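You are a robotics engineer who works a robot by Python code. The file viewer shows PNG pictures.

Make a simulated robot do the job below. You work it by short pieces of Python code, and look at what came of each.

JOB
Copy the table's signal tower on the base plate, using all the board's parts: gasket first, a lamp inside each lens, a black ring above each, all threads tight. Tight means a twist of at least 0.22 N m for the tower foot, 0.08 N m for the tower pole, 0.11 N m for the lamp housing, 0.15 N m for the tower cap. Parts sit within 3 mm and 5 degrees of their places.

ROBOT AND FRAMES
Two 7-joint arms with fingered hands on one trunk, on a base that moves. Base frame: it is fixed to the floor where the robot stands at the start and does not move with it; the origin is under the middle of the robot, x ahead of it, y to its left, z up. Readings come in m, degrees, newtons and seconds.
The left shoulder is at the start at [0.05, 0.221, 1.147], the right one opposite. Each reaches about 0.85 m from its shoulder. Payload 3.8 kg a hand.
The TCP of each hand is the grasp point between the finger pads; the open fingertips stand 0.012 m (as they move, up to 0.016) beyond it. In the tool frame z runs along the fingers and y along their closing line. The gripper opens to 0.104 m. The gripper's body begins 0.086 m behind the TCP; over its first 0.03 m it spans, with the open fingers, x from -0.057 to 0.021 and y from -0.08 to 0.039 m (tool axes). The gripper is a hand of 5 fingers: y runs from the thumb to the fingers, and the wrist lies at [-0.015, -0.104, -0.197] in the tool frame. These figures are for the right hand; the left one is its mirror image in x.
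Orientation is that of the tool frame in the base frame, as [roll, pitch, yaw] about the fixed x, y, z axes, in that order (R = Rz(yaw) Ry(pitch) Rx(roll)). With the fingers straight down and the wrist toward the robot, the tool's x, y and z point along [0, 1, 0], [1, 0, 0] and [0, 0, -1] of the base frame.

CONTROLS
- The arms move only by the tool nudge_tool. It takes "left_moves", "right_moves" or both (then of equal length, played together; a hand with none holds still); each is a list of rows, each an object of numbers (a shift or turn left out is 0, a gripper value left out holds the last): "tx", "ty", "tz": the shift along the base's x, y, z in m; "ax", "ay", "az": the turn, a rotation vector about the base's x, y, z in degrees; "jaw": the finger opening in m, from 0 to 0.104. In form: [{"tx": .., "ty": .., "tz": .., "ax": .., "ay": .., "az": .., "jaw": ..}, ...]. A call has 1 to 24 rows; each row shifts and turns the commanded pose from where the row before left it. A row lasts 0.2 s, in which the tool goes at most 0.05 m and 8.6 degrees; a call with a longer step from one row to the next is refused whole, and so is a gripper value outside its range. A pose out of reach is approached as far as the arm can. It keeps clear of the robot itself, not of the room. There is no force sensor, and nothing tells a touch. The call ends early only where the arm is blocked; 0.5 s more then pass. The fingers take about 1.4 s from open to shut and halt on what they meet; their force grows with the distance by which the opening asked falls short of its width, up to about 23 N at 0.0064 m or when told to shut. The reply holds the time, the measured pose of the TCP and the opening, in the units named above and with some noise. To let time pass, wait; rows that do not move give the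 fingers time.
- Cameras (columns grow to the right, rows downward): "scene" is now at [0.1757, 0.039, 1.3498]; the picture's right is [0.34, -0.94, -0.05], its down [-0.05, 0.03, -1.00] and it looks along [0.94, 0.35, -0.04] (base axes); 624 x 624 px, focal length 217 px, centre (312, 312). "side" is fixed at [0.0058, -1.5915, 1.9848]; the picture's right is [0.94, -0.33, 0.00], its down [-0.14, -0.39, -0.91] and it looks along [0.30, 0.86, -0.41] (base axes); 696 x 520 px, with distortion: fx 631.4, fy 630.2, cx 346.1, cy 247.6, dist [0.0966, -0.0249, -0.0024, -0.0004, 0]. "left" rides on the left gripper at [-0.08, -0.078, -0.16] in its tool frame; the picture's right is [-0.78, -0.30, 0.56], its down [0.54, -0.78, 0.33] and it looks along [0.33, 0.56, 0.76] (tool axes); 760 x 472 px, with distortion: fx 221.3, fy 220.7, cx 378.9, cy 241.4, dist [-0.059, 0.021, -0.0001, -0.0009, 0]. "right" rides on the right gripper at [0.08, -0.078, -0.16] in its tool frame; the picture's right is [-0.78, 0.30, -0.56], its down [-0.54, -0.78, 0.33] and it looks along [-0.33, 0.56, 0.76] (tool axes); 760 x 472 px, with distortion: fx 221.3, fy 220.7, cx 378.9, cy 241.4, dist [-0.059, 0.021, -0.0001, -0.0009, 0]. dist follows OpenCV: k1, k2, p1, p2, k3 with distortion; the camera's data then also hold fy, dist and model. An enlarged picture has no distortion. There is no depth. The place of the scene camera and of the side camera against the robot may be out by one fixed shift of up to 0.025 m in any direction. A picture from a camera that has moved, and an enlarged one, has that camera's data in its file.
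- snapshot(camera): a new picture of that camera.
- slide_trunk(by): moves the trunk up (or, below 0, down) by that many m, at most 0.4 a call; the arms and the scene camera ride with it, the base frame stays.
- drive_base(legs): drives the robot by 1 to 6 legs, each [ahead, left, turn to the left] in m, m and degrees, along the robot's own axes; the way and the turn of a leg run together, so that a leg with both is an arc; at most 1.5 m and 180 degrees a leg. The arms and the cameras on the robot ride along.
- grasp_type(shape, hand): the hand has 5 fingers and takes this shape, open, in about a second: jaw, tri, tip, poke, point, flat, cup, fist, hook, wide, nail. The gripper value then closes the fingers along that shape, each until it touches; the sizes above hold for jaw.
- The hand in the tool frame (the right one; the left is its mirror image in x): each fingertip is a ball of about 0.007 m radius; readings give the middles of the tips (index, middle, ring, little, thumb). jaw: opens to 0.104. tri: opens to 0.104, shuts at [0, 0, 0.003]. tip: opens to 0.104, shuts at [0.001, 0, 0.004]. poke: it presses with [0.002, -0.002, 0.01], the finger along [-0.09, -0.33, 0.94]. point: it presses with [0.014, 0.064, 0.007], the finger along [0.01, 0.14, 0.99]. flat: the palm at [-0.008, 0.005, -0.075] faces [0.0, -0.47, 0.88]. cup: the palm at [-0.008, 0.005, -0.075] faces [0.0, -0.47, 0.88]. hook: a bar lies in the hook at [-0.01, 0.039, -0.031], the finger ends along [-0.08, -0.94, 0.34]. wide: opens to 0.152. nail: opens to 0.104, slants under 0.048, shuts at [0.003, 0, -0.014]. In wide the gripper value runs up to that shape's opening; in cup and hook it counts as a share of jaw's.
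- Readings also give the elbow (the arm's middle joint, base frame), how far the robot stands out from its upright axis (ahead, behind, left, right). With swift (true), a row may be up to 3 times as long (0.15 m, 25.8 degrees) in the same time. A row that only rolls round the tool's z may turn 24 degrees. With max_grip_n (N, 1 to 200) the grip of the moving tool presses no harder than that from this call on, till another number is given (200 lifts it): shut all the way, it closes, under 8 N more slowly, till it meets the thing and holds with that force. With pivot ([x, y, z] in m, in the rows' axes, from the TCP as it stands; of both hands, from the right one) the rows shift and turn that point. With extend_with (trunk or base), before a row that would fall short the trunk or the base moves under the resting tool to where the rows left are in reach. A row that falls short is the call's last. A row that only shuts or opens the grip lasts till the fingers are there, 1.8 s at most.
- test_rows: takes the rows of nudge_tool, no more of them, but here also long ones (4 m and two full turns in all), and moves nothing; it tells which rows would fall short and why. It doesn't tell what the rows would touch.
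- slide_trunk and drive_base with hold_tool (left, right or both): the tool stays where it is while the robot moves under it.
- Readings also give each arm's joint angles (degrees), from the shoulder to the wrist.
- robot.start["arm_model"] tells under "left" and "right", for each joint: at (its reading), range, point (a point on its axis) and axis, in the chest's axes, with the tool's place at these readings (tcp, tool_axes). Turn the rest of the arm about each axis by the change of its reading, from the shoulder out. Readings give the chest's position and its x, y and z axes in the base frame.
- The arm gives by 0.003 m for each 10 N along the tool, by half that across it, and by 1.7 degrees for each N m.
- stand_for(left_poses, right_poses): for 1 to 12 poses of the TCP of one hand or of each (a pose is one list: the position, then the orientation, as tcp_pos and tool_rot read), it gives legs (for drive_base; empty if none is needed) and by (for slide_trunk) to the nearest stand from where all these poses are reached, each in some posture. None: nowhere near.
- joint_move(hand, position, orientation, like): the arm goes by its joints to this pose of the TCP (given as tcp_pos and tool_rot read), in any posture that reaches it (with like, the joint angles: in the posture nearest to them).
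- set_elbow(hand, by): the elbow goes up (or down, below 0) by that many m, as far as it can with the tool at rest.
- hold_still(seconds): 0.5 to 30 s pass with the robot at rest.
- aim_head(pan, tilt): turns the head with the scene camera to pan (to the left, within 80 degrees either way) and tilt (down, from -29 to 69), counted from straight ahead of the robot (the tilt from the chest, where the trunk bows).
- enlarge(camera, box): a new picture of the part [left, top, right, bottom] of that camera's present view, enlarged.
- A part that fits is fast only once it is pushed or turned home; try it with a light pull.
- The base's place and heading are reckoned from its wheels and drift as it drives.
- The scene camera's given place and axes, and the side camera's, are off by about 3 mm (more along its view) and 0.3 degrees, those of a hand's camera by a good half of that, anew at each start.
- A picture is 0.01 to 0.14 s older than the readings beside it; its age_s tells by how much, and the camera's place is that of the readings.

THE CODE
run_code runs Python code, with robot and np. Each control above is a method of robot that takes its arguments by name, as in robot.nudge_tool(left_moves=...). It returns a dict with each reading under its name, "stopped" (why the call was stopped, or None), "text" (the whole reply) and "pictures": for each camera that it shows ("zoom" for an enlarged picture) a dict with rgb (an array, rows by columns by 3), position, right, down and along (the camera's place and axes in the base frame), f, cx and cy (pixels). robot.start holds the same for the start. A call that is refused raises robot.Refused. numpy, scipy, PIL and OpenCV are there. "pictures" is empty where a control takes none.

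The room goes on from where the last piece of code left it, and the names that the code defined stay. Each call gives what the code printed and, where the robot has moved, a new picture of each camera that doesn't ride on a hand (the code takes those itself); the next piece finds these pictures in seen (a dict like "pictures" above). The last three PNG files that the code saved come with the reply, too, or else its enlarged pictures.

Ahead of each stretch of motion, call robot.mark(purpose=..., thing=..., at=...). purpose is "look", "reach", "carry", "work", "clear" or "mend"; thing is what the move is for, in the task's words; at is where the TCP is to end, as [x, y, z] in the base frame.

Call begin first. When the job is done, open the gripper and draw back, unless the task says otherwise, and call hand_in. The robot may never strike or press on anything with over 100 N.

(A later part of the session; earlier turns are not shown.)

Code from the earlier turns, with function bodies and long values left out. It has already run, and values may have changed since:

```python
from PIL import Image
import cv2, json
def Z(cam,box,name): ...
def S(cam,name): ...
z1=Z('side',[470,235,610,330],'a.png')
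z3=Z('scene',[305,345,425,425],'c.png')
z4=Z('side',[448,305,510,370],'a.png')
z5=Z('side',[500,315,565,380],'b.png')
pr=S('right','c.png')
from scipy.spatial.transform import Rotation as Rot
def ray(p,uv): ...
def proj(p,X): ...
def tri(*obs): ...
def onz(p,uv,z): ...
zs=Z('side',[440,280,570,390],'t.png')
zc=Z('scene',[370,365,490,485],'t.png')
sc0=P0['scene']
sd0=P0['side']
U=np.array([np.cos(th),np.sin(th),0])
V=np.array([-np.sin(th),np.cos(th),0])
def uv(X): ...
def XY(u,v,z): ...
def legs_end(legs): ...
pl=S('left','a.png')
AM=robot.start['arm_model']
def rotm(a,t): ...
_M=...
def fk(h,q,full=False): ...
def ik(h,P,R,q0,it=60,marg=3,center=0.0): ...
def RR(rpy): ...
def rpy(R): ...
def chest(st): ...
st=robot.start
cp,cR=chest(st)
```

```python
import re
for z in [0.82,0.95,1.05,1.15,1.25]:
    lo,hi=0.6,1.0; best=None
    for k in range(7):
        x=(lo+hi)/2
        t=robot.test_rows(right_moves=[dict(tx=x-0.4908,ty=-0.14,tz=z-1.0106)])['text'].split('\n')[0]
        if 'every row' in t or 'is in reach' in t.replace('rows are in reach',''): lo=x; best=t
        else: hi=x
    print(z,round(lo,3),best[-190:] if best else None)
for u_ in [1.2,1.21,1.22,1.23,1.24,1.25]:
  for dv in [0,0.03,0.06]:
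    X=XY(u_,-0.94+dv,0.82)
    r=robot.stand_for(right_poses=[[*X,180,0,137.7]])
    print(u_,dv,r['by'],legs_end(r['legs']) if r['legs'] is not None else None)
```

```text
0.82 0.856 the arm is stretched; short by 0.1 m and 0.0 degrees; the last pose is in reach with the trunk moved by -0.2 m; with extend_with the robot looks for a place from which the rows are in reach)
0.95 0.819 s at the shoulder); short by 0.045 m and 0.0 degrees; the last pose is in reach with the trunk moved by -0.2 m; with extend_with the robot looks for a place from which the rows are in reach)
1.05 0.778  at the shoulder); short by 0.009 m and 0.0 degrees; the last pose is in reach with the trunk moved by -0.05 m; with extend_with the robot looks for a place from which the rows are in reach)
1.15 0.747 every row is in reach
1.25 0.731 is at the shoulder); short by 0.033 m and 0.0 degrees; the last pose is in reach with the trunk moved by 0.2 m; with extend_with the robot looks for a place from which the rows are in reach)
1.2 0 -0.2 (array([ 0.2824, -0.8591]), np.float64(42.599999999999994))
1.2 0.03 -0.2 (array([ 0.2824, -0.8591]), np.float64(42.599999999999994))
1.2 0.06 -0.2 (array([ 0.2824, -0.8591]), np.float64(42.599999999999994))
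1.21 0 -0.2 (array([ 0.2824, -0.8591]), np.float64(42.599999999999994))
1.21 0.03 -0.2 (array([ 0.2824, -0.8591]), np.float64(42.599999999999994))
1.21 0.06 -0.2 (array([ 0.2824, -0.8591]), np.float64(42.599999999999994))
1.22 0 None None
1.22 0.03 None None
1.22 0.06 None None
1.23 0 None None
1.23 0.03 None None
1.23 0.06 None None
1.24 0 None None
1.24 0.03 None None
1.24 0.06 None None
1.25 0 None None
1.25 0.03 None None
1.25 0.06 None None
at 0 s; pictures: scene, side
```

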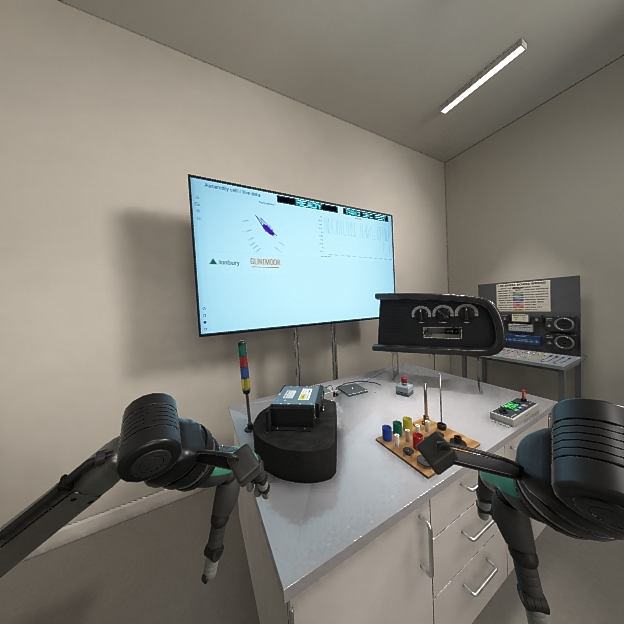

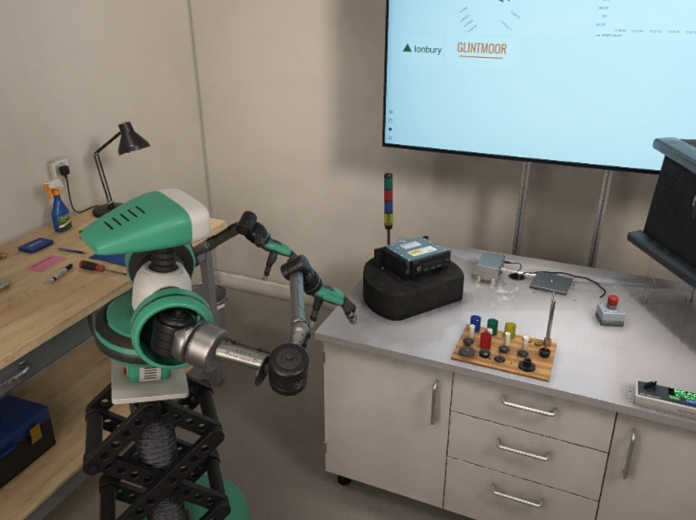

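```python
R0=np.array([[0,1,0],[1,0,0],[0,0,-1.]]).T
def Rz(a): return rotm(np.array([0,0,1.]),np.radians(a))
def Rx(a): return rotm(np.array([1.,0,0]),np.radians(a))
def Ry(a): return rotm(np.array([0,1.,0]),np.radians(a))
def ori(yaw,ty=0,tx=0): return Rz(yaw)@R0@Ry(ty)@Rx(tx)
def chest_guess(xy,head,by):
    pitch=8.1-85*by if by<0 else 8.1
    R=Rz(head)@Ry(pitch); sh=np.array([0.05-0.425*min(by,0),0,1.148+by])
    return np.array([xy[0],xy[1],0])+Rz(head)@sh-R@np.array([0.0397,0,0]),R
def track(h,cp,cR,q,poses,n=8):
    P0_,R0_=fk(h,q); P0_=cp+cR@P0_; R0_=cR@R0_; out=[]; em=0
    for P,R in poses:
        rv=Rot.from_matrix(R@R0_.T).as_rotvec()
        for s in np.linspace(0,1,n+1)[1:]:
            Pi=P0_+(P-P0_)*s; Ri=Rot.from_rotvec(rv*s).as_matrix()@R0_
            q,e=ik(h,cR.T@(Pi-cp),cR.T@Ri,q); em=max(em,e)
        P0_,R0_=P,R; out.append((q.copy(),em))
    return out
studP=np.array([1.537,0.293,0.807])
for by in [-0.1,-0.15]:
  cp_,cR_=chest_guess((0.835,-0.39),0.3,by)
  for yaw,ty,tx in [(45,0,-15),(45,0,-25),(0,-20,0),(0,-30,0),(0,-20,-15),(-20,-30,0),(-45,-40,0),(90,30,0),(90,20,-10),(135,40,0)]:
    R=ori(yaw,ty,tx)
    o=track('left',cp_,cR_,np.array(st['left_joint angles']),[(np.array([1.195,0.07,1.12]),ori(yaw*0.7)),(studP+[0,0,0.06],R),(studP,R)])
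    q,e=o[-1]; _,_,pts,_=fk('left',q,True); pts=cp_+pts@cR_.T
    print(by,yaw,ty,tx,'z',uv(R[:,2]).round(2),'err',round(e,4),q.round(),'elbow',uv(pts[3]).round(2),'wrist',uv(pts[5]).round(2))
```

```text
-0.1 45 0 -15 z [ 0.26 -0.01 -0.97] err 0.0062 [-63. 142.   0.  30. 148. -19.  30.] elbow [ 0.79 -0.85  1.06] wrist [ 1.1  -0.92  0.97]
-0.1 45 0 -25 z [ 0.42 -0.02 -0.91] err 0.0062 [-63. 128.  37.  44.  54. -23.  87.] elbow [ 0.79 -0.79  1.06] wrist [ 1.07 -0.92  0.94]
-0.1 0 -20 0 z [-0.25 -0.23 -0.94] err 0.1874 [-58. 121.  62.  25. 158. -57. -50.] elbow [ 0.79 -0.76  1.08] wrist [ 1.12 -0.8   1.09]
-0.1 0 -30 0 z [-0.37 -0.34 -0.87] err 0.2264 [-63. 129.  70.   5. 161. -71. -52.] elbow [ 0.79 -0.81  1.08] wrist [ 1.12 -0.78  1.11]
-0.1 0 -20 -15 z [-0.07 -0.41 -0.91] err 0.095 [-63. 123.  48.  26. 161. -45. -40.] elbow [ 0.79 -0.77  1.06] wrist [ 1.12 -0.82  1.03]
-0.1 -20 -30 0 z [-0.46 -0.19 -0.87] err 0.2342 [-63. 130.  66.   5. 161. -81. -68.] elbow [ 0.79 -0.81  1.07] wrist [ 1.12 -0.8   1.11]
-0.1 -45 -40 0 z [-0.64  0.03 -0.77] err 0.2634 [-56. 123.  56.  29. 158. -84. -77.] elbow [ 0.79 -0.77  1.09] wrist [ 1.11 -0.84  1.09]
-0.1 90 30 0 z [-0.34  0.37 -0.87] err 0.1273 [-63. 144.  28.  28.  98. -70.  69.] elbow [ 0.78 -0.87  1.07] wrist [ 1.08 -1.    1.01]
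-0.1 90 20 -10 z [-0.1   0.37 -0.93] err 0.0938 [-63. 144.  27.  31.  92. -64.  79.] elbow [ 0.78 -0.87  1.07] wrist [ 1.07 -1.    0.99]
-0.1 135 40 0 z [-0.64  0.03 -0.77] err 0.2339 [-52. 141.  16.  30. 133. -90.  96.] elbow [ 0.78 -0.84  1.11] wrist [ 1.09 -0.95  1.07]
-0.15 45 0 -15 z [ 0.26 -0.01 -0.97] err 0.0332 [-63. 120.  71.  45.  67. -40.  46.] elbow [ 0.8  -0.78  1.01] wrist [ 1.1  -0.92  0.97]
-0.15 45 0 -25 z [ 0.42 -0.02 -0.91] err 0.0332 [-63. 114.  69.  57.  43. -36.  70.] elbow [ 0.8  -0.75  1.  ] wrist [ 1.07 -0.92  0.94]
-0.15 0 -20 0 z [-0.25 -0.23 -0.94] err 0.2368 [-63. 123. 144.  25.  81. -81. -37.] elbow [ 0.8  -0.78  1.04] wrist [ 1.11 -0.79  1.15]
-0.15 0 -30 0 z [-0.37 -0.34 -0.87] err 0.2197 [-54. 129. 140.   5.  82. -86. -44.] elbow [ 0.8  -0.8   1.07] wrist [ 1.12 -0.77  1.13]
-0.15 0 -20 -15 z [-0.07 -0.41 -0.91] err 0.1576 [-63. 119.  61.  26. 161. -48. -47.] elbow [ 0.8  -0.77  1.  ] wrist [ 1.13 -0.8   0.97]
-0.15 -20 -30 0 z [-0.46 -0.19 -0.87] err 0.2254 [-52. 130. 140.   5.  70. -99. -59.] elbow [ 0.8  -0.81  1.08] wrist [ 1.12 -0.79  1.14]
-0.15 -45 -40 0 z [-0.64  0.03 -0.77] err 0.2287 [ -63.  133.   56.    8.  161. -101.  -80.] elbow [ 0.81 -0.84  1.01] wrist [ 1.13 -0.85  1.02]
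-0.15 90 30 0 z [-0.34  0.37 -0.87] err 0.1065 [-63. 144.  51.  18.  79. -79.  62.] elbow [ 0.8  -0.89  1.01] wrist [ 1.1  -1.02  0.99]
-0.15 90 20 -10 z [-0.1   0.37 -0.93] err 0.0802 [-63. 144.  48.  21.  76. -73.  70.] elbow [ 0.8  -0.89  1.01] wrist [ 1.1  -1.02  0.98]
-0.15 135 40 0 z [-0.64  0.03 -0.77] err 0.2279 [-51. 140.  17.  29. 133. -99.  90.] elbow [ 0.8  -0.86  1.04] wrist [ 1.11 -0.96  1.  ]
at 0 s; pictures: none, as the robot has not moved
```

```python
rng_=np.random.default_rng(0)
def allik(h,cp,cR,P,R,n=12):
    m=_M[h]; out=[]
    for k in range(n):
        q0=m['rng'][:,0]+(m['rng'][:,1]-m['rng'][:,0])*rng_.uniform(0.15,0.85,7)
        q,e=ik(h,cR.T@(P-cp),cR.T@R,q0,it=80,center=0.15)
        if e<1e-3:
            mg=np.min(np.minimum(q-m['rng'][:,0],m['rng'][:,1]-q))
            _,_,pts,_=fk(h,q,True); out.append((q,mg,cp+cR@pts[3]))
    return out
by=-0.1
cp_,cR_=chest_guess((0.835,-0.39),0.3,by)
for yaw,ty,tx in [(45,0,-15),(0,20,0),(0,30,0),(-20,30,0),(-42,30,0),(-42,40,0),(90,-30,0),(135,-40,0)]:
    R=ori(yaw,ty,tx); print(yaw,ty,tx,uv(R[:,2]).round(2))
    for q,mg,el in sorted(allik('left',cp_,cR_,studP,R,8),key=lambda a:-a[1])[:4]: print('   ',q.round(),round(mg),uv(el).round(2))
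# same thing through the robot's own test, relative to the robot as it stands now
Pl=np.array(st['left_tcp_pos']); Rl=RR(st['left_tool_rot'])
def row(dP,dR,jaw=None):
    rv=np.degrees(Rot.from_matrix(dR).as_rotvec()); r=dict(tx=float(dP[0]),ty=float(dP[1]),tz=float(dP[2]),ax=float(rv[0]),ay=float(rv[1]),az=float(rv[2]))
    if jaw is not None: r['jaw']=float(jaw)
    return r
for yaw,ty,tx in [(45,0,-15),(0,30,0),(-42,40,0)]:
    A=np.array([0.38,0.44,1.12]); RA=ori(yaw*0.5); B=studP-[0.835,-0.39,0]+[-0.045,0,0.1]; RB=ori(yaw,ty,tx)
    print(robot.test_rows(left_moves=[row(A-Pl,RA@Rl.T),row(B-A,RB@RA.T)])['text'])
```

```text
45 0 -15 [ 0.26 -0.01 -0.97]
    [ 87.  26.  51.  26. -41. -40.   1.] 24 [ 0.77 -0.88  0.98]
    [100.  23. 100.  26. -89. -30.  -7.] 24 [ 0.77 -0.89  1.02]
    [ 101.   49. -101.   26.   72.  -33.   38.] 24 [ 0.79 -0.82  1.02]
    [  95.   49.  -81.   26. -121.   36. -144.] 24 [ 0.79 -0.82  1.01]
0 20 0 [ 0.25  0.23 -0.94]
0 30 0 [ 0.37  0.34 -0.87]
-20 30 0 [ 0.46  0.19 -0.87]
-42 30 0 [ 0.5   0.   -0.87]
-42 40 0 [ 0.64  0.   -0.77]
90 -30 0 [ 0.34 -0.37 -0.87]
    [ 85.  28.  36.  25. -39. -49.  65.] 23 [ 0.77 -0.87  0.98]
    [ 88.  25.  50.  25. -53. -47.  62.] 23 [ 0.77 -0.88  0.98]
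    [ 83.  41. -25.  25.  13. -52.  81.] 23 [ 0.78 -0.84  0.98]
    [ 91.  47. -63.  25.  42. -49.  88.] 23 [ 0.79 -0.82  1.  ]
135 -40 0 [ 0.64 -0.03 -0.77]
every row is in reach
left fingertips at the last pose, as now bent (base frame): [[0.701, 0.719, 0.919], [0.69, 0.732, 0.918], [0.678, 0.744, 0.922], [0.662, 0.749, 0.94], [0.617, 0.643, 0.889]]
left hand would fall short: row 2 (row 2: the arm is stretched; short by 0.007 m and 1.0 degrees; the last pose is in reach with the trunk moved by -0.05 m; with extend_with the robot looks for a place from which the rows are in reach)
left fingertips at the last pose, as now bent (base frame): [[0.715, 0.679, 0.901], [0.716, 0.694, 0.909], [0.717, 0.707, 0.921], [0.714, 0.71, 0.945], [0.598, 0.684, 0.905]]
left hand would fall short: row 2 (row 2: the arm is stretched; short by 0.02 m and 2.0 degrees; the last pose is in reach with the trunk moved by -0.05 m; with extend_with the robot looks for a place from which the rows are in reach)
left fingertips at the last pose, as now bent (base frame): [[0.698, 0.642, 0.901], [0.708, 0.651, 0.911], [0.716, 0.659, 0.925], [0.713, 0.66, 0.949], [0.614, 0.723, 0.905]]
at 0 s; pictures: scene, side
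```

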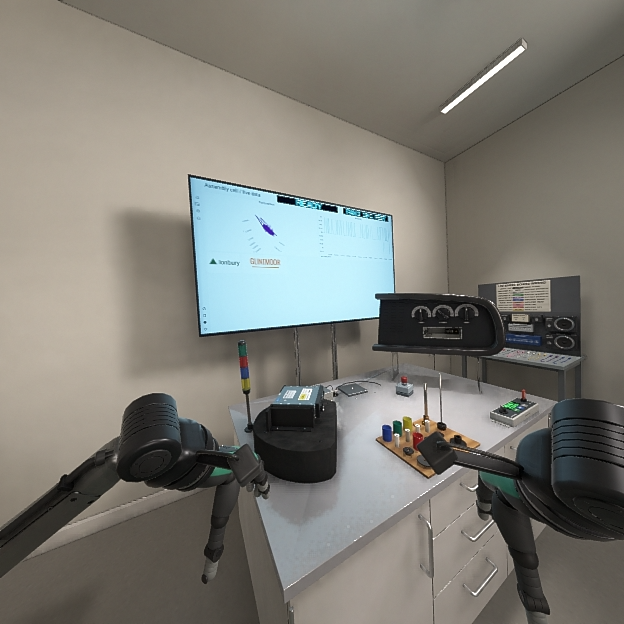

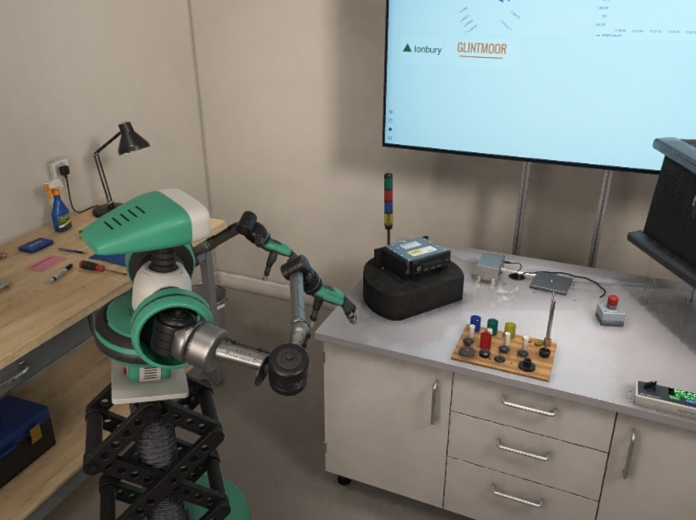

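```python
ST=dict(robot.start)
CMD={h:[np.array(ST[h+'_tcp_pos'],float),RR(ST[h+'_tool_rot'])] for h in ['left','right']}
def upd(r):
    global ST
    ST={**ST,**{k:v for k,v in r.items() if k not in('pictures',)}}
    if r.get('stopped'): print('STOPPED:',r['stopped'])
    return r
def meas(h): return np.array(ST[h+'_tcp_pos'],float),RR(ST[h+'_tool_rot'])
def sync(h=None):
    for k in ([h] if h else ['left','right']): CMD[k]=list(meas(k))
def show(h):
    P,R=meas(h); d=np.degrees(Rot.from_matrix(R@CMD[h][1].T).as_rotvec())
    print(h,'t',ST['time'],'P',P,'dP(mm)',((P-CMD[h][0])*1000).round(1),'dR',d.round(2),'gap',ST[h+'_finger_gap'],'q',ST[h+'_joint angles'],'el',ST[h+'_elbow'])
def plan(P0_,R0_,wps,step=0.04,astep=7.5,ease=True):
    """wps: list of (P,R[,jaw]); rows along the polyline, evenly timed with soft start and stop"""
    segs=[]; P,R=P0_,R0_
    for w in wps:
        P1=np.array(w[0],float); R1=w[1] if w[1] is not None else R; rv=Rot.from_matrix(R1@R.T).as_rotvec()
        L=max(np.linalg.norm(P1-P)/step,np.degrees(np.linalg.norm(rv))/astep,1e-6)
        segs.append((P,R,P1,rv,L,w[2] if len(w)>2 else None)); P,R=P1,R1
    T=sum(s[4] for s in segs)
    if ease and T>1.5:
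        n=int(np.ceil(T+1)); w=np.ones(n); w[0]=w[-1]=0.5
    else: n=int(np.ceil(T)); w=np.ones(n)
    ts=np.cumsum(w)/w.sum()*T; rows=[]; Pp,Rp=P0_,R0_; poses=[]
    for t in ts:
        k=0; tt=t
        while k<len(segs)-1 and tt>segs[k][4]+1e-9: tt-=segs[k][4]; k+=1
        a,Ra,b,rv,L,j=segs[k]; s=min(tt/L,1)
        Pi=a+(b-a)*s; Ri=Rot.from_rotvec(rv*s).as_matrix()@Ra
        rows.append(row(Pi-Pp,Ri@Rp.T,j)); Pp,Rp=Pi,Ri; poses.append((Pi,Ri))
    return rows,poses
def go(h,wps,step=0.04,astep=7.5,test=False,ease=True,quiet=False,**kw):
    rows,poses=plan(CMD[h][0],CMD[h][1],wps,step,astep,ease)
    if test or len(rows)<=24:
        t=robot.test_rows(**{h+'_moves':rows[:24]})['text'].split('\n')[0]
        if test: print(len(rows),t); return 'every row' in t
        if 'every row' not in t: raise RuntimeError(t)
    for i in range(0,len(rows),24):
        r=upd(robot.nudge_tool(**{h+'_moves':rows[i:i+24]},**kw))
        if r.get('stopped'): sync(h); show(h); print(r['text']); raise RuntimeError('stopped')
        CMD[h]=list(poses[min(i+23,len(rows)-1)])
    if not quiet: show(h)
    return r
def grip(h,j,n=None):
    kw={} if n is None else dict(max_grip_n=n)
    r=upd(robot.nudge_tool(**{h+'_moves':[dict(jaw=j)]},**kw)); show(h); print('tips',ST[h+'_fingertips']); return r
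robot.mark(purpose='reach',thing='base plate',at=[1.537,0.293,0.81])
go('left',[((0.38,0.44,1.12),ori(25),0.05)])
tgt=XY(0.272,-0.85,0); print(tgt)
r=upd(robot.drive_base(legs=[[float(tgt[0]),float(tgt[1])-0.005,0]])); print(r['text']); sync()
r=upd(robot.aim_head(pan=48,tilt=32)); print(r['text'])
```

```text
left t 1.9 P [0.3802 0.4382 1.1189] dP(mm) [ 0.2 -1.8 -1.1] dR [ 0.31  0.04 -0.2 ] gap 0.0486 q [11.1, 72.1, 41.6, 125.0, 67.7, -111.0, 38.7] el [0.0744, 0.5053, 1.0758]
[ 0.8117 -0.3709  0.    ]
time: 8.4
left_tcp_pos: [1.1706, 0.0662, 1.1179]
left_tool_rot: [180.0, -0.2, 114.8]
left_finger_gap: 0.0486
left_shape: jaw
left_fingertips: [[-0.0059, 0.0325, 0.0037], [0.0106, 0.032, 0.0048], [0.0264, 0.0328, -0.0001], [0.0428, 0.0348, -0.0128], [0.0007, -0.0328, 0.0029]]
left_joint angles: [11.1, 72.0, 41.6, 124.9, 67.7, -111.0, 38.7]
left_elbow: [0.8657, 0.1317, 1.0771]
right_tcp_pos: [1.2805, -0.4494, 1.0104]
right_tool_rot: [-179.9, 0.0, 89.9]
right_finger_gap: 0.1035
right_shape: jaw
right_fingertips: [[0.0064, 0.0576, 0.0026], [-0.0105, 0.0591, 0.004], [-0.0276, 0.0586, 0.0003], [-0.0427, 0.0573, -0.019], [-0.0007, -0.0597, 0.002]]
right_joint angles: [82.6, 39.0, -62.7, 119.5, -128.8, 99.1, -112.7]
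right_elbow: [1.0774, -0.7595, 1.0911]
trunk travel left (down, up): [-0.223, 0.233]
robot x, y, heading: [0.7854, -0.3726, 0.0]
stands out: [0.568, 0.384, 0.576, 0.453]
chest position: [0.8019, -0.3726, 1.1517]
chest axes: [[0.9896, -0.0012, -0.1437], [0.0012, 1.0, -0.0001], [0.1437, -0.0001, 0.9896]]
head pan, tilt: [20.3, -5.4]
time: 9.9
left_tcp_pos: [1.1697, 0.0664, 1.1185]
left_tool_rot: [179.8, 0.1, 114.8]
left_finger_gap: 0.0486
left_shape: jaw
left_fingertips: [[-0.0059, 0.0325, 0.0037], [0.0106, 0.032, 0.0048], [0.0264, 0.0328, -0.0001], [0.0428, 0.0348, -0.0128], [0.0007, -0.0328, 0.0029]]
left_joint angles: [11.1, 72.0, 41.6, 124.9, 67.7, -111.0, 38.7]
left_elbow: [0.8665, 0.1323, 1.0748]
right_tcp_pos: [1.2801, -0.45, 1.0106]
right_tool_rot: [-180.0, 0.0, 89.9]
right_finger_gap: 0.1035
right_shape: jaw
right_fingertips: [[0.0064, 0.0576, 0.0026], [-0.0105, 0.0591, 0.004], [-0.0276, 0.0586, 0.0003], [-0.0427, 0.0573, -0.019], [-0.0007, -0.0597, 0.002]]
right_joint angles: [82.6, 39.0, -62.8, 119.5, -128.8, 99.1, -112.7]
right_elbow: [1.0774, -0.7595, 1.0911]
trunk travel left (down, up): [-0.223, 0.233]
robot x, y, heading: [0.7852, -0.3724, 0.0]
stands out: [0.567, 0.384, 0.576, 0.453]
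chest position: [0.8017, -0.3721, 1.1504]
chest axes: [[0.9897, -0.0013, -0.1428], [0.0013, 1.0, -0.0001], [0.1428, -0.0001, 0.9897]]
head pan, tilt: [48.0, 32.1]
at 10 s; pictures: scene, side
```

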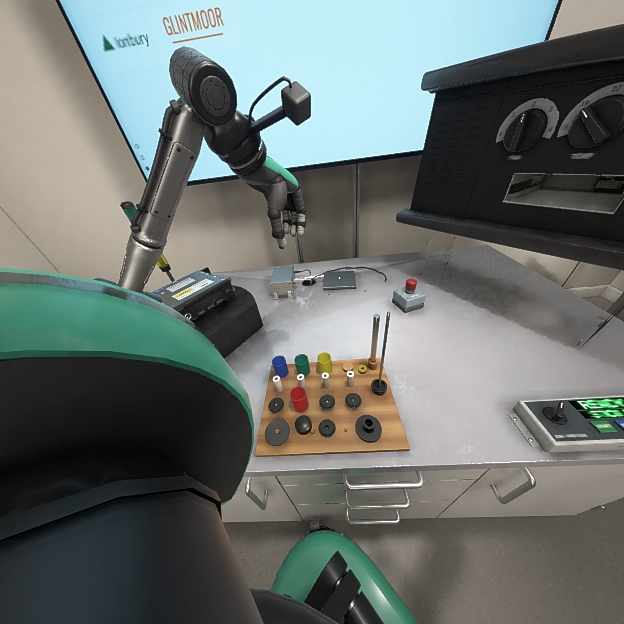

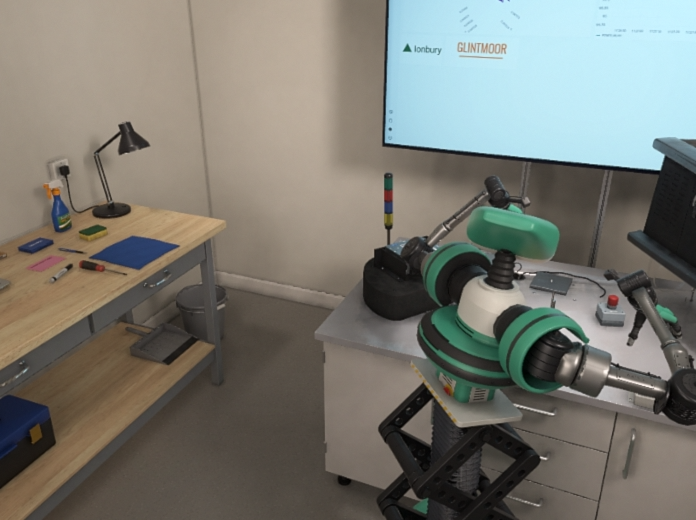

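```python
sc1=seen['scene']; print({k:v for k,v in sc1.items() if k!='rgb'})
h1=Z('scene',[252,345,352,460],'a.png'); h2=Z('scene',[315,305,420,455],'b.png'); pl1=S('left','c.png')
```

```text
{'position': array([ 0.9242, -0.29  ,  1.2774]), 'right': array([ 0.7348, -0.6699, -0.1061]), 'down': array([-0.4732, -0.3943, -0.7878]), 'along': array([ 0.4859,  0.6291, -0.6067]), 'f': 217.1, 'cx': 312.0, 'cy': 312.0, 'age_s': 0.075}
at 10 s; pictures: a.png, b.png, c.png
```

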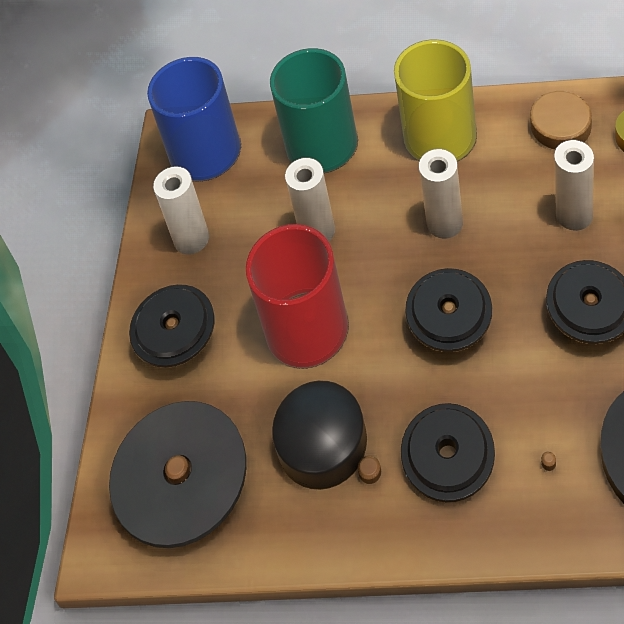

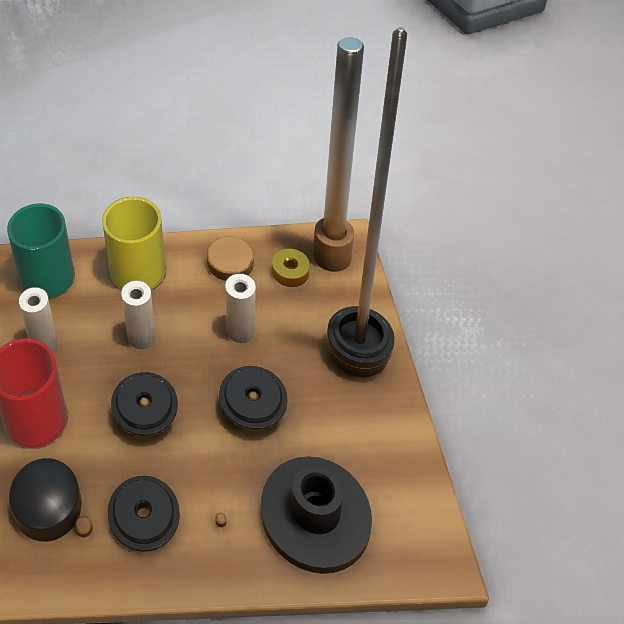

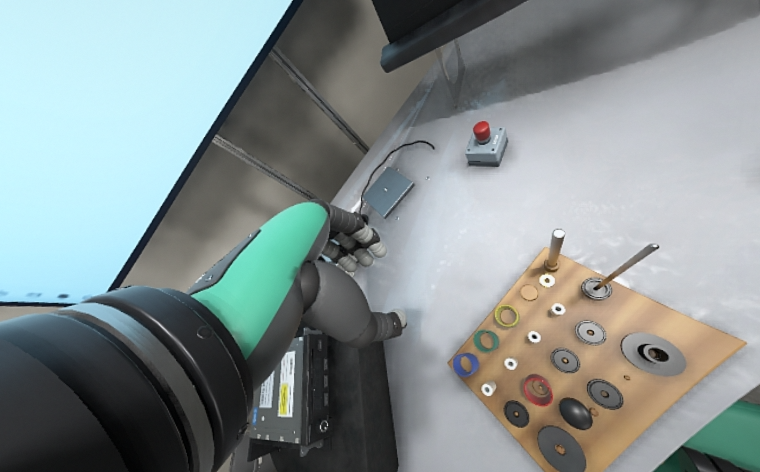

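```python
l1=Z('left',[510,245,630,330],'a.png'); l2=Z('left',[490,355,640,450],'b.png'); h3=Z('scene',[350,355,395,400],'c.png')
```

```text
at 10 s; pictures: a.png, b.png, c.png
```

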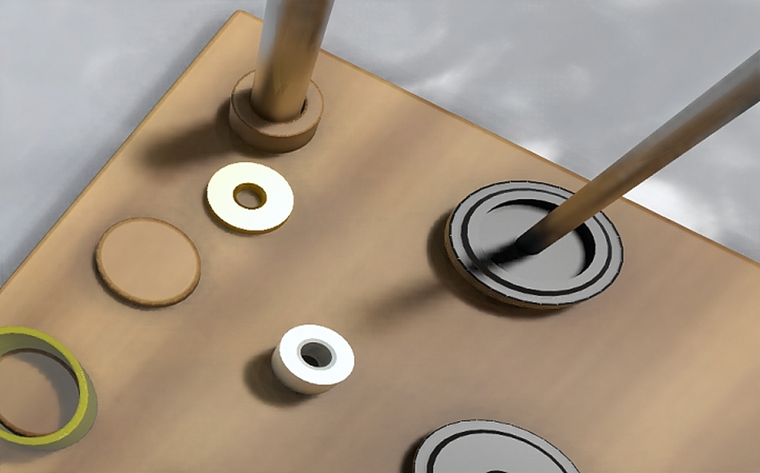

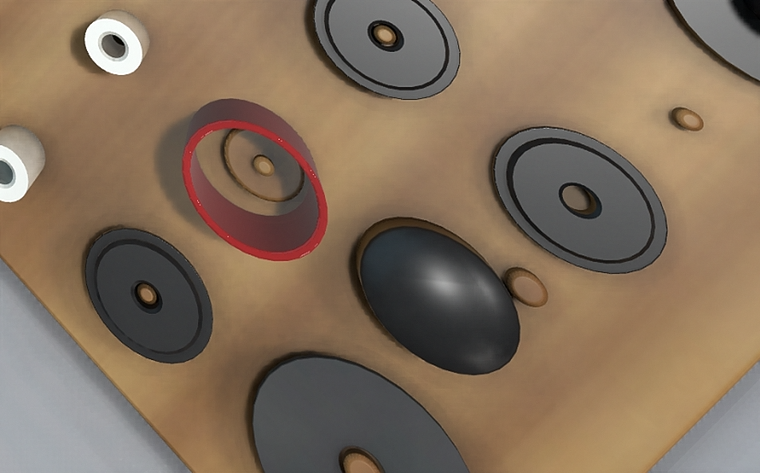

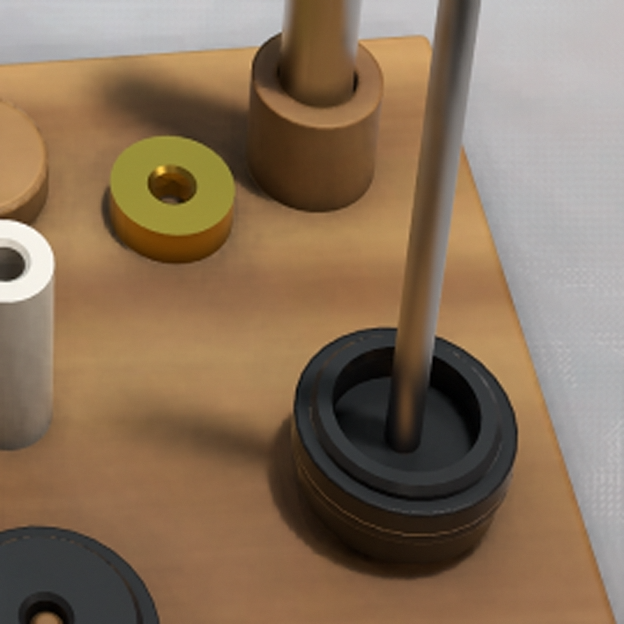

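```python
l3=Z('left',[340,155,440,225],'a.png'); h4=Z('scene',[315,255,365,305],'b.png'); h5=Z('scene',[250,470,420,620],'c.png')
```

```text
at 10 s; pictures: a.png, b.png, c.png
```

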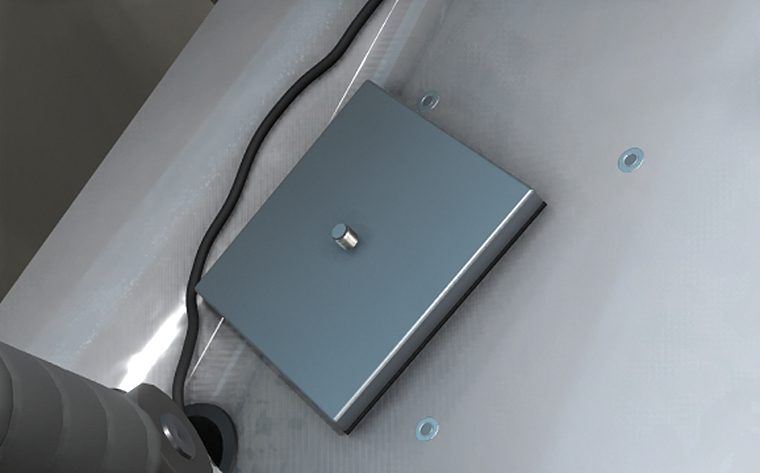

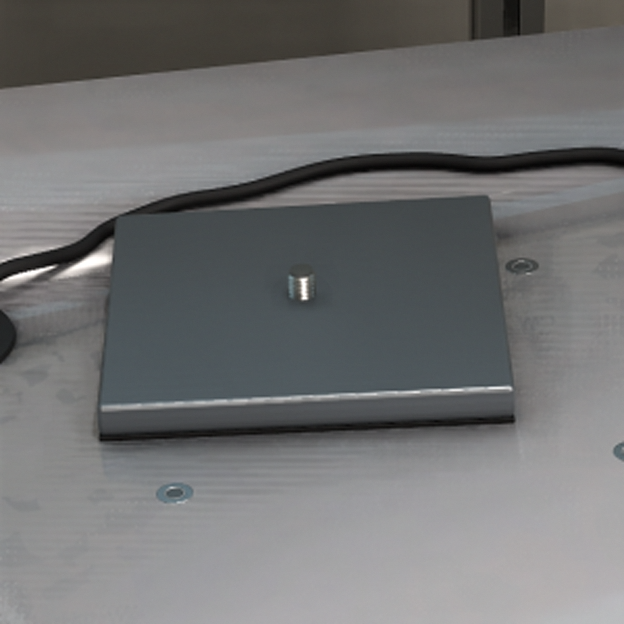

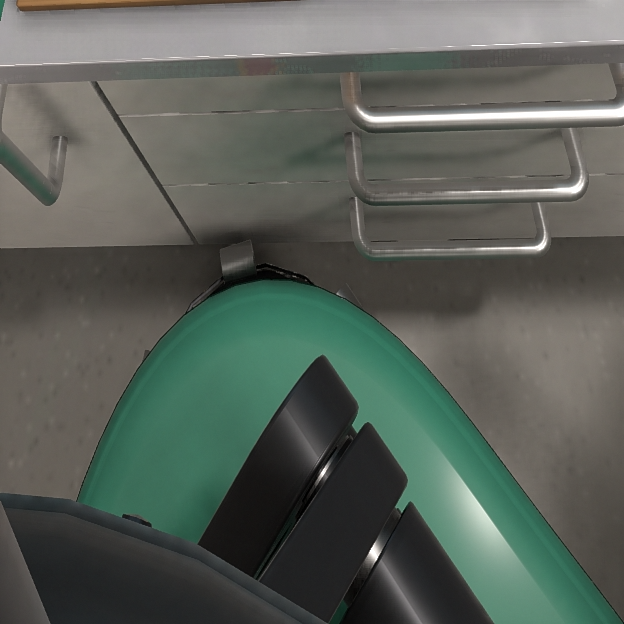

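```python
def tips(h):
    P,R=meas(h); return P+np.array(ST[h+'_fingertips'])@R.T
def draw(p,pts,name,col=(255,0,0),circles=()):
    im=p['rgb'].copy()
    for X in pts:
        u,v=proj(p,X); cv2.drawMarker(im,(int(round(u)),int(round(v))),col,cv2.MARKER_CROSS,12,1)
    for c in circles:
        q=proj(p,circ(*c)); cv2.polylines(im,[np.round(q*16).astype(np.int32)],True,(0,255,0),1,cv2.LINE_AA,4)
    Image.fromarray(im).save(name)
def circ(C,r,n=(0,0,1),N=72):
    n=np.array(n,float); n/=np.linalg.norm(n); a=np.cross(n,[1,0,0] if abs(n[0])<0.9 else [0,1,0]); a/=np.linalg.norm(a); b=np.cross(n,a)
    t=np.linspace(0,2*np.pi,N,endpoint=False); return np.array(C)+r*(np.outer(np.cos(t),a)+np.outer(np.sin(t),b))
h6=Z('scene',[260,190,325,255],'a.png'); draw(h6,tips('left'),'a.png')
l4=Z('left',[320,210,440,340],'b.png'); draw(l4,tips('left'),'b.png')
prs=[((l3,(339,231)),(h4,(301,271))),((l3,(427,428)),(h4,(174,493))),((l3,(428,100)),(h4,(521,266))),((l1,(250,196)),(h3,(172,184))),((l1,(316,354)),(h1,(574,156))),
((l2,(147,294)),(h1,(172,322))),((l2,(687,119)),(h1,(549,458))),((l2,(528,287)),(h1,(369,467))),((l2,(386,34)),(h1,(449,307)))]
for a,b in prs:
    X,e=tri(a,b); print(X,uv(X),e)
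```

```text
[1.5211 0.2728 0.825 ] [ 1.2255 -0.9415  0.825 ] [0.0052, 0.0052]
[1.4246 0.2396 0.7996] [ 1.1359 -0.8924  0.7996] [0.004, 0.004]
[1.6012 0.2437 0.7999] [ 1.2579 -1.0202  0.7999] [0.0063, 0.0063]
[ 1.2264 -0.074   0.7978] [ 0.7706 -0.9569  0.7978] [0.0049, 0.0049]
[ 1.1736 -0.078   0.831 ] [ 0.7321 -0.9205  0.831 ] [0.004, 0.004]
[1.0088 0.0062 0.7988] [ 0.6835 -0.7419  0.7988] [0.0001, 0.0001]
[ 1.083  -0.1413  0.7848] [ 0.6243 -0.8961  0.7848] [0.0035, 0.0035]
[ 1.0311 -0.0943  0.7856] [ 0.6242 -0.826   0.7856] [0.0015, 0.0015]
[ 1.0971 -0.0743  0.7979] [ 0.6834 -0.8615  0.7979] [0.0024, 0.0024]
at 10 s; pictures: a.png, b.png
```

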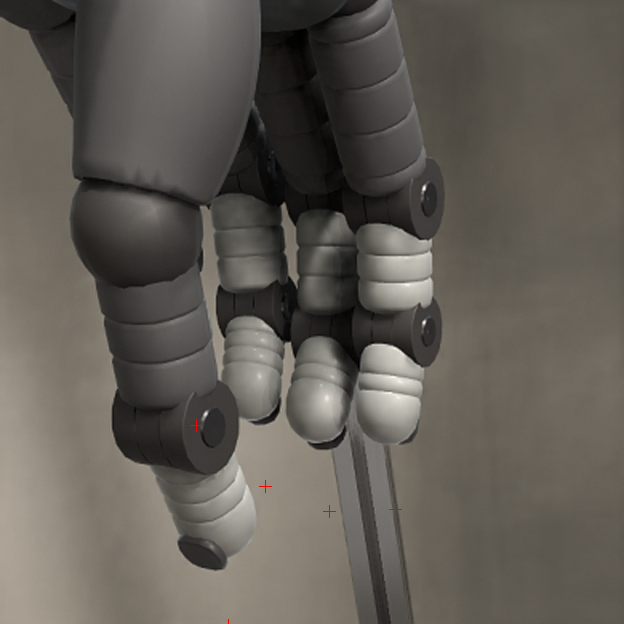

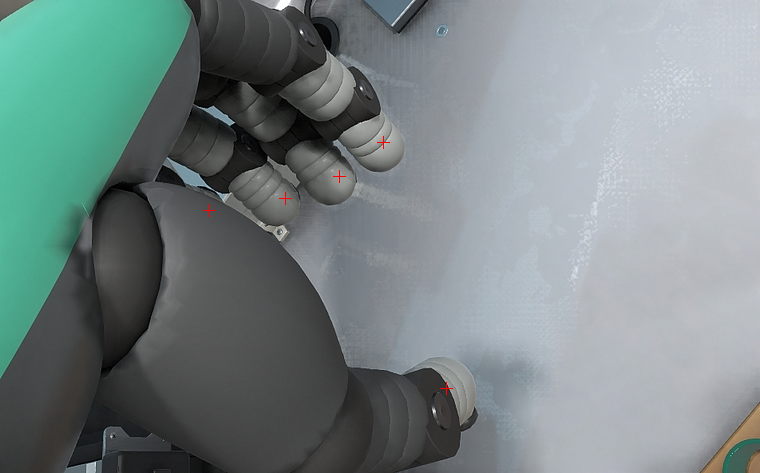

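```python
from scipy.optimize import least_squares
CAL={c:np.zeros(6) for c in ['scene','side','left','right']}; SHIFT=np.zeros(3)
def cor(p,cam,cal=None,shift=None):
    e=(cal or CAL)[cam]; s=SHIFT if shift is None else shift
    A=np.array([p['right'],p['down'],p['along']],float).T
    u_,_,vt=np.linalg.svd(A); A=u_@vt
    A2=A@Rot.from_rotvec(e[3:]).as_matrix()
    q=dict(p); q['position']=np.array(p['position'])+A@e[:3]+(s if cam in('scene','side') else 0)
    q['right'],q['down'],q['along']=A2.T; return q
OBS=[]   # (cam, picture, uv, point name or known xyz, sigma px, stand)
T_=tips('left')
for i,px in zip([0,1,2,4],[(387,413),(317,412),(249,392),(224,531)]): OBS.append(('scene',h6,px,T_[i],4,1))
for i,px in zip([0,1,2],[(379,148),(333,181),(277,202)]): OBS.append(('left',l4,px,T_[i],4,1))
for k,(a,b) in enumerate(prs):
    OBS.append(('left',a[0],a[1],f'p{k}',2,1)); OBS.append(('scene',b[0],b[1],f'p{k}',2,1))
# the start pictures (stand 0)
OBS+=[('side',z1,(408,244),'p0',2,0),('scene',z3,(246,324),'p0',2,0),('side',z1,(321,309),'p1',2,0),('scene',z3,(265,380),'p1',2,0),('side',z1,(517,269),'p2',2,0),
('side',zs,(574,58),'rod',2,0),('scene',zc,(364,45),'rod',2,0),('scene',h2,(400,32),'rod',2,1),('left',pl1,(656,245.5),'rod',1,1),
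('side',zs,(579,94),'pole',2,0),('scene',zc,(287,96),'pole',2,0),('scene',h2,(350,45),'pole',2,1),('left',pl1,(558,234),'pole',1,1),
('side',z5,(391,216),'p3',2,0),('side',z5,(298,177),'p4',2,0),('side',z4,(603,456),'p6',2,0),('side',z4,(432,417),'p7',2,0)]
def move_stand(p,d,c=np.array([0.785,-0.372,0])):
    R=Rz(np.degrees(d[2])); q=dict(p); q['position']=R@(np.array(p['position'])-c)+c+[d[0],d[1],0]
    for k in['right','down','along']: q[k]=R@np.array(p[k])
    return q
def bundle(OBS,ref=1,verbose=True):
    names=sorted({o[3] for o in OBS if isinstance(o[3],str)}); stands=sorted({o[5] for o in OBS}-{ref})
    X0=[tri(*[(cor(o[1],o[0]),o[2]) for o in OBS if isinstance(o[3],str) and o[3]==n])[0] for n in names]
    cams=['scene','side','left','right']
    def unpack(x):
        cal={c:x[6*i:6*i+6] for i,c in enumerate(cams)}; sh=x[24:27]; sd={s:x[27+3*i:30+3*i] for i,s in enumerate(stands)}; k=27+3*len(stands)
        return cal,sh,sd,{n:x[k+3*i:k+3*i+3] for i,n in enumerate(names)}
    def f(x):
        cal,sh,sd,X=unpack(x); r=[]
        for cam,p,px,n,sg,s in OBS:
            q=cor(p,cam,cal,sh)
            if s!=ref: q=move_stand(q,sd[s])
            r+=list((proj(q,X[n] if isinstance(n,str) else n)-px)/sg)
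        for c in cams:
            k=1 if c in('scene','side') else 0.55
            r+=list(cal[c]/(k*np.array([.003,.003,.005,.005,.005,.005])))
        r+=list(sh/0.015)
        for s in stands: r+=list(sd[s]/[0.02,0.02,0.02])
        return np.array(r)
    x0=np.r_[np.concatenate([CAL[c] for c in cams]),SHIFT,np.zeros(3*len(stands)),np.concatenate(X0) if X0 else []]
    o=least_squares(f,x0,x_scale=0.003); cal,sh,sd,X=unpack(o.x)
    if verbose:
        print('rms',np.sqrt(np.mean(o.fun[:2*len(OBS)]**2)),'shift',sh,'stands',sd)
        for c in cams: print(c,(cal[c][:3]*1000).round(1),np.degrees(cal[c][3:]).round(2))
        print('worst',[(OBS[i//2][0],OBS[i//2][3],round(o.fun[i],1)) for i in np.argsort(-np.abs(o.fun[:2*len(OBS)]))[:4]])
    return cal,sh,sd,X
cal,sh,sd,X=bundle(OBS)
CAL.update(cal); SHIFT=sh
for n in X: print(n,X[n],uv(X[n]))
```

```text
rms 0.5403922142125263 shift [-0.0005  0.0002 -0.0198] stands {0: array([-0.002 ,  0.0001, -0.0026])}
scene [0.1 0.4 3.5] [ 0.06 -0.22  0.25]
side [ 0.1 -0.  -0.2] [-0.1   0.11  0.01]
left [ 1.1 -0.9  1.3] [0.07 0.13 0.02]
right [-0.  0. -0.] [-0. -0. -0.]
worst [('scene', array([1.1396, 0.0533, 1.1155]), np.float64(-2.3)), ('side', 'pole', np.float64(-1.7)), ('scene', array([1.1396, 0.0533, 1.1155]), np.float64(-1.6)), ('scene', array([1.1943, 0.0894, 1.1138]), np.float64(1.5))]
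p0 [1.5547 0.3027 0.7807] [ 1.2702 -0.9462  0.7807]
p1 [1.4468 0.2627 0.7594] [ 1.168  -0.8933  0.7594]
p2 [1.6352 0.2681 0.7586] [ 1.2988 -1.0291  0.7586]
p3 [ 1.2277 -0.0736  0.779 ] [ 0.7718 -0.9576  0.779 ]
p4 [ 1.1735 -0.078   0.8132] [ 0.7321 -0.9205  0.8132]
p5 [1.007  0.0065 0.7842] [ 0.6825 -0.7404  0.7842]
p6 [ 1.081  -0.1423  0.7741] [ 0.6223 -0.8953  0.7741]
p7 [ 1.0293 -0.0954  0.7747] [ 0.6222 -0.8255  0.7747]
p8 [ 1.0957 -0.0748  0.7834] [ 0.6821 -0.8608  0.7834]
pole [ 1.2568 -0.085   0.9435] [ 0.783  -0.9868  0.9435]
rod [ 1.2081 -0.1376  1.0083] [ 0.7113 -0.9862  1.0083]
at 10 s; pictures: none, as the robot has not moved
```

```python
robot.mark(purpose='reach',thing='base plate',at=[1.555,0.303,0.783])
r=upd(robot.grasp_type(shape='tip',hand='left')); print(ST['left_fingertips'],ST['left_finger_gap'])
studP=np.array([1.5547,0.3027,0.783])
for yaw,ty in [(80,-25),(90,-35),(100,-45)]:
    R=ori(yaw,ty); r=robot.stand_for(left_poses=[[*studP,*rpy(R)]]); print(yaw,ty,r['legs'],r['by'])
h6=Z('scene',[240,165,330,255],'a.png'); draw(cor(h6,'scene'),tips('left'),'a.png')
l4=Z('left',[290,190,450,350],'b.png'); draw(cor(l4,'left'),tips('left'),'b.png')
```

```text
[[0.0, 0.0579, 0.0017], [0.009, -0.0042, -0.0454], [0.0249, -0.0078, -0.0511], [0.0365, -0.0096, -0.0577], [0.0006, -0.0594, 0.0024]] 0.0992
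80 -25 None None
90 -35 None None
100 -45 [[0.0, 0.0, -15.0]] -0.2
at 11 s; pictures: scene, side, a.png, b.png
```

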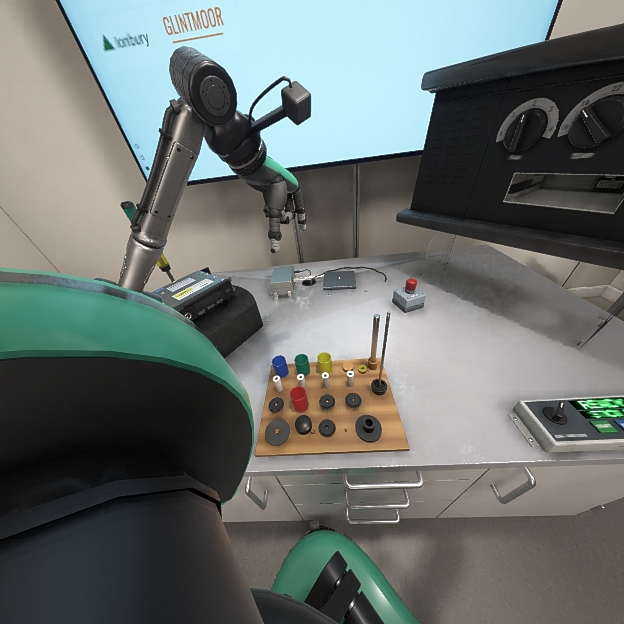

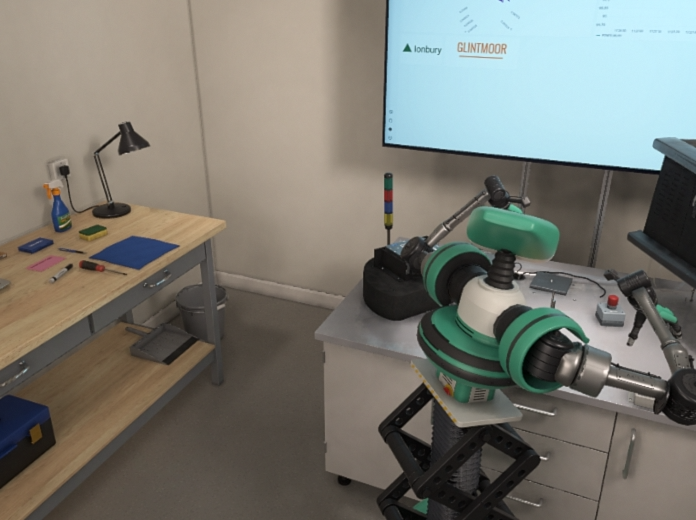

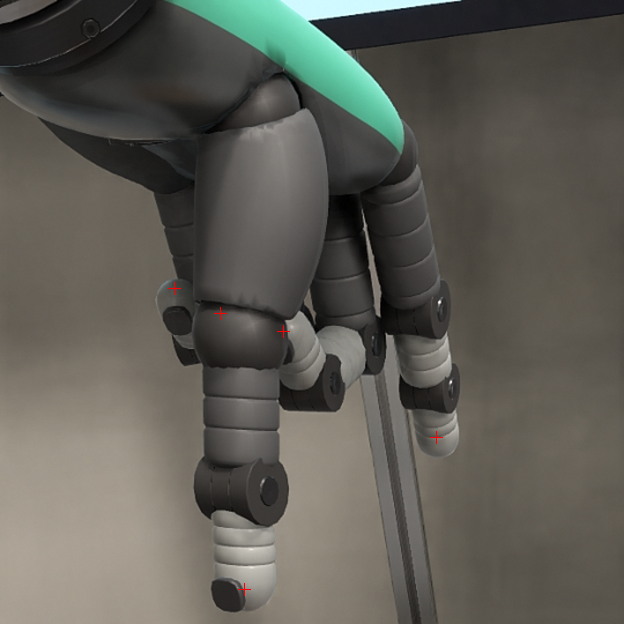

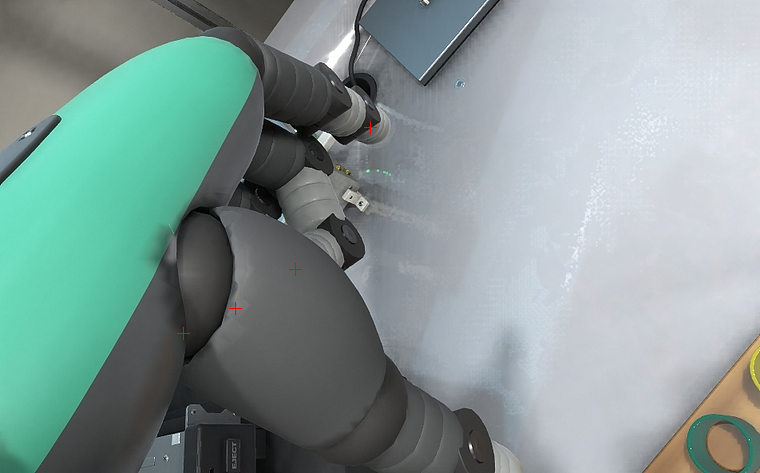

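```python
r=upd(robot.drive_base(legs=[[0.014,0.017,-12]])); sync()
print(ST['robot x, y, heading'],uv(np.r_[ST['robot x, y, heading'][:2],0]))
Rs=ori(88,-35)
go('left',[(XY(1.13,-0.925,1.07),Rs,0.035)])
print('elbow',uv(np.array(ST['left_elbow'])),'right hand',uv(meas('right')[0]),uv(np.array(ST['right_elbow'])))
```

```text
STOPPED: stopped in leg 1: the robot was blocked (the scanner: something stands in the base's way); the commanded pose is now the measured one
[0.7978, -0.3628, -7.4] [ 0.2686 -0.8342  0.    ]
left t 17.2 P [1.4435 0.2128 1.0695] dP(mm) [-1.2 -0.4 -0.5] dR [ 0.08 -0.   -0.04] gap 0.0333 q [-16.6, 110.7, 18.6, 79.4, 65.0, -61.3, 117.6] el [0.9851, 0.1074, 1.2339]
elbow [ 0.7424 -0.6563  1.2339] right hand [ 0.4863 -1.283   1.011 ] [ 0.1175 -1.2889  1.0926]
at 17 s; pictures: scene, side
```

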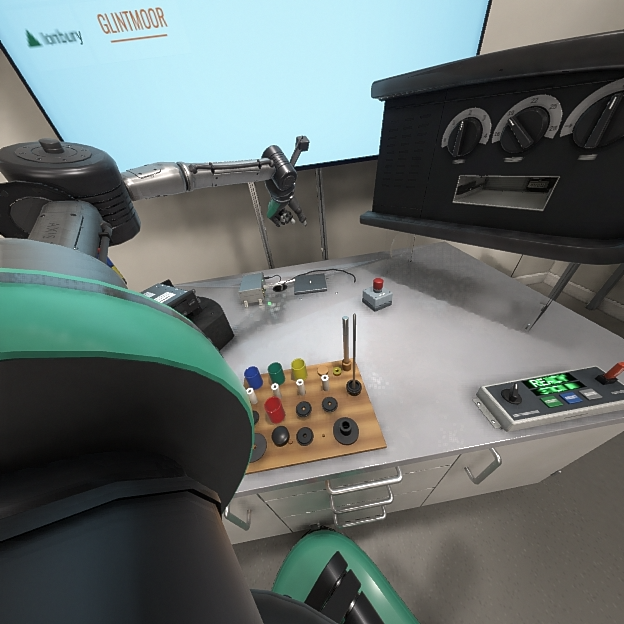

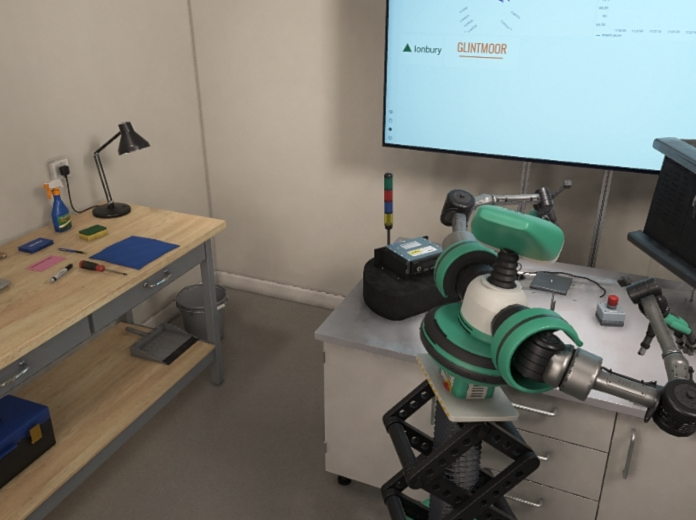

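```python
r=upd(robot.slide_trunk(by=-0.17)); sync(); print(r['text'])
print('L',uv(meas('left')[0]),'elbow',uv(np.array(ST['left_elbow'])),'right hand',uv(meas('right')[0]),uv(np.array(ST['right_elbow'])))
for yaw,ty in [(88,-35),(95,-40),(88,-30)]:
    print(yaw,ty); go('left',[(studP+[0,0,0.04],ori(yaw,ty)),(studP,None)],test=True)
l5=Z('left',[300,130,480,290],'a.png')
```

```text
time: 19.9
left_tcp_pos: [1.4442, 0.2133, 0.902]
left_tool_rot: [179.9, 35.2, 177.7]
left_finger_gap: 0.0333
left_shape: tip
left_fingertips: [[-0.0006, 0.0241, 0.0042], [0.0089, -0.0045, -0.0472], [0.025, -0.0068, -0.0549], [0.0363, -0.0077, -0.0614], [-0.0004, -0.0269, 0.0029]]
left_joint angles: [27.5, 81.0, 22.6, 93.8, 41.6, -86.3, 99.2]
left_elbow: [1.015, 0.1248, 0.9108]
right_tcp_pos: [1.274, -0.5033, 0.8422]
right_tool_rot: [179.8, -0.1, 82.5]
right_finger_gap: 0.1035
right_shape: jaw
right_fingertips: [[0.0064, 0.0576, 0.0026], [-0.0105, 0.0591, 0.004], [-0.0276, 0.0586, 0.0003], [-0.0427, 0.0573, -0.019], [-0.0007, -0.0597, 0.002]]
right_joint angles: [104.1, 41.9, -61.9, 132.2, -119.7, 106.6, -102.8]
right_elbow: [1.1016, -0.8029, 0.9189]
trunk travel left (down, up): [-0.053, 0.403]
robot x, y, heading: [0.7975, -0.3628, -7.4]
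stands out: [0.58, 0.391, 0.702, 0.459]
chest position: [0.8851, -0.3729, 0.9598]
chest axes: [[0.9071, -0.1198, -0.4036], [0.131, 0.9914, 0.0001], [0.4001, -0.0529, 0.9149]]
head pan, tilt: [48.0, 32.1]
L [ 1.1297 -0.9246  0.902 ] elbow [ 0.7754 -0.6667  0.9108] right hand [ 0.4852 -1.281   0.8422] [ 0.1475 -1.3551  0.9189]
88 -35
7 every row is in reach
95 -40
7 every row is in reach
88 -30
7 every row is in reach
at 20 s; pictures: scene, side, a.png
```

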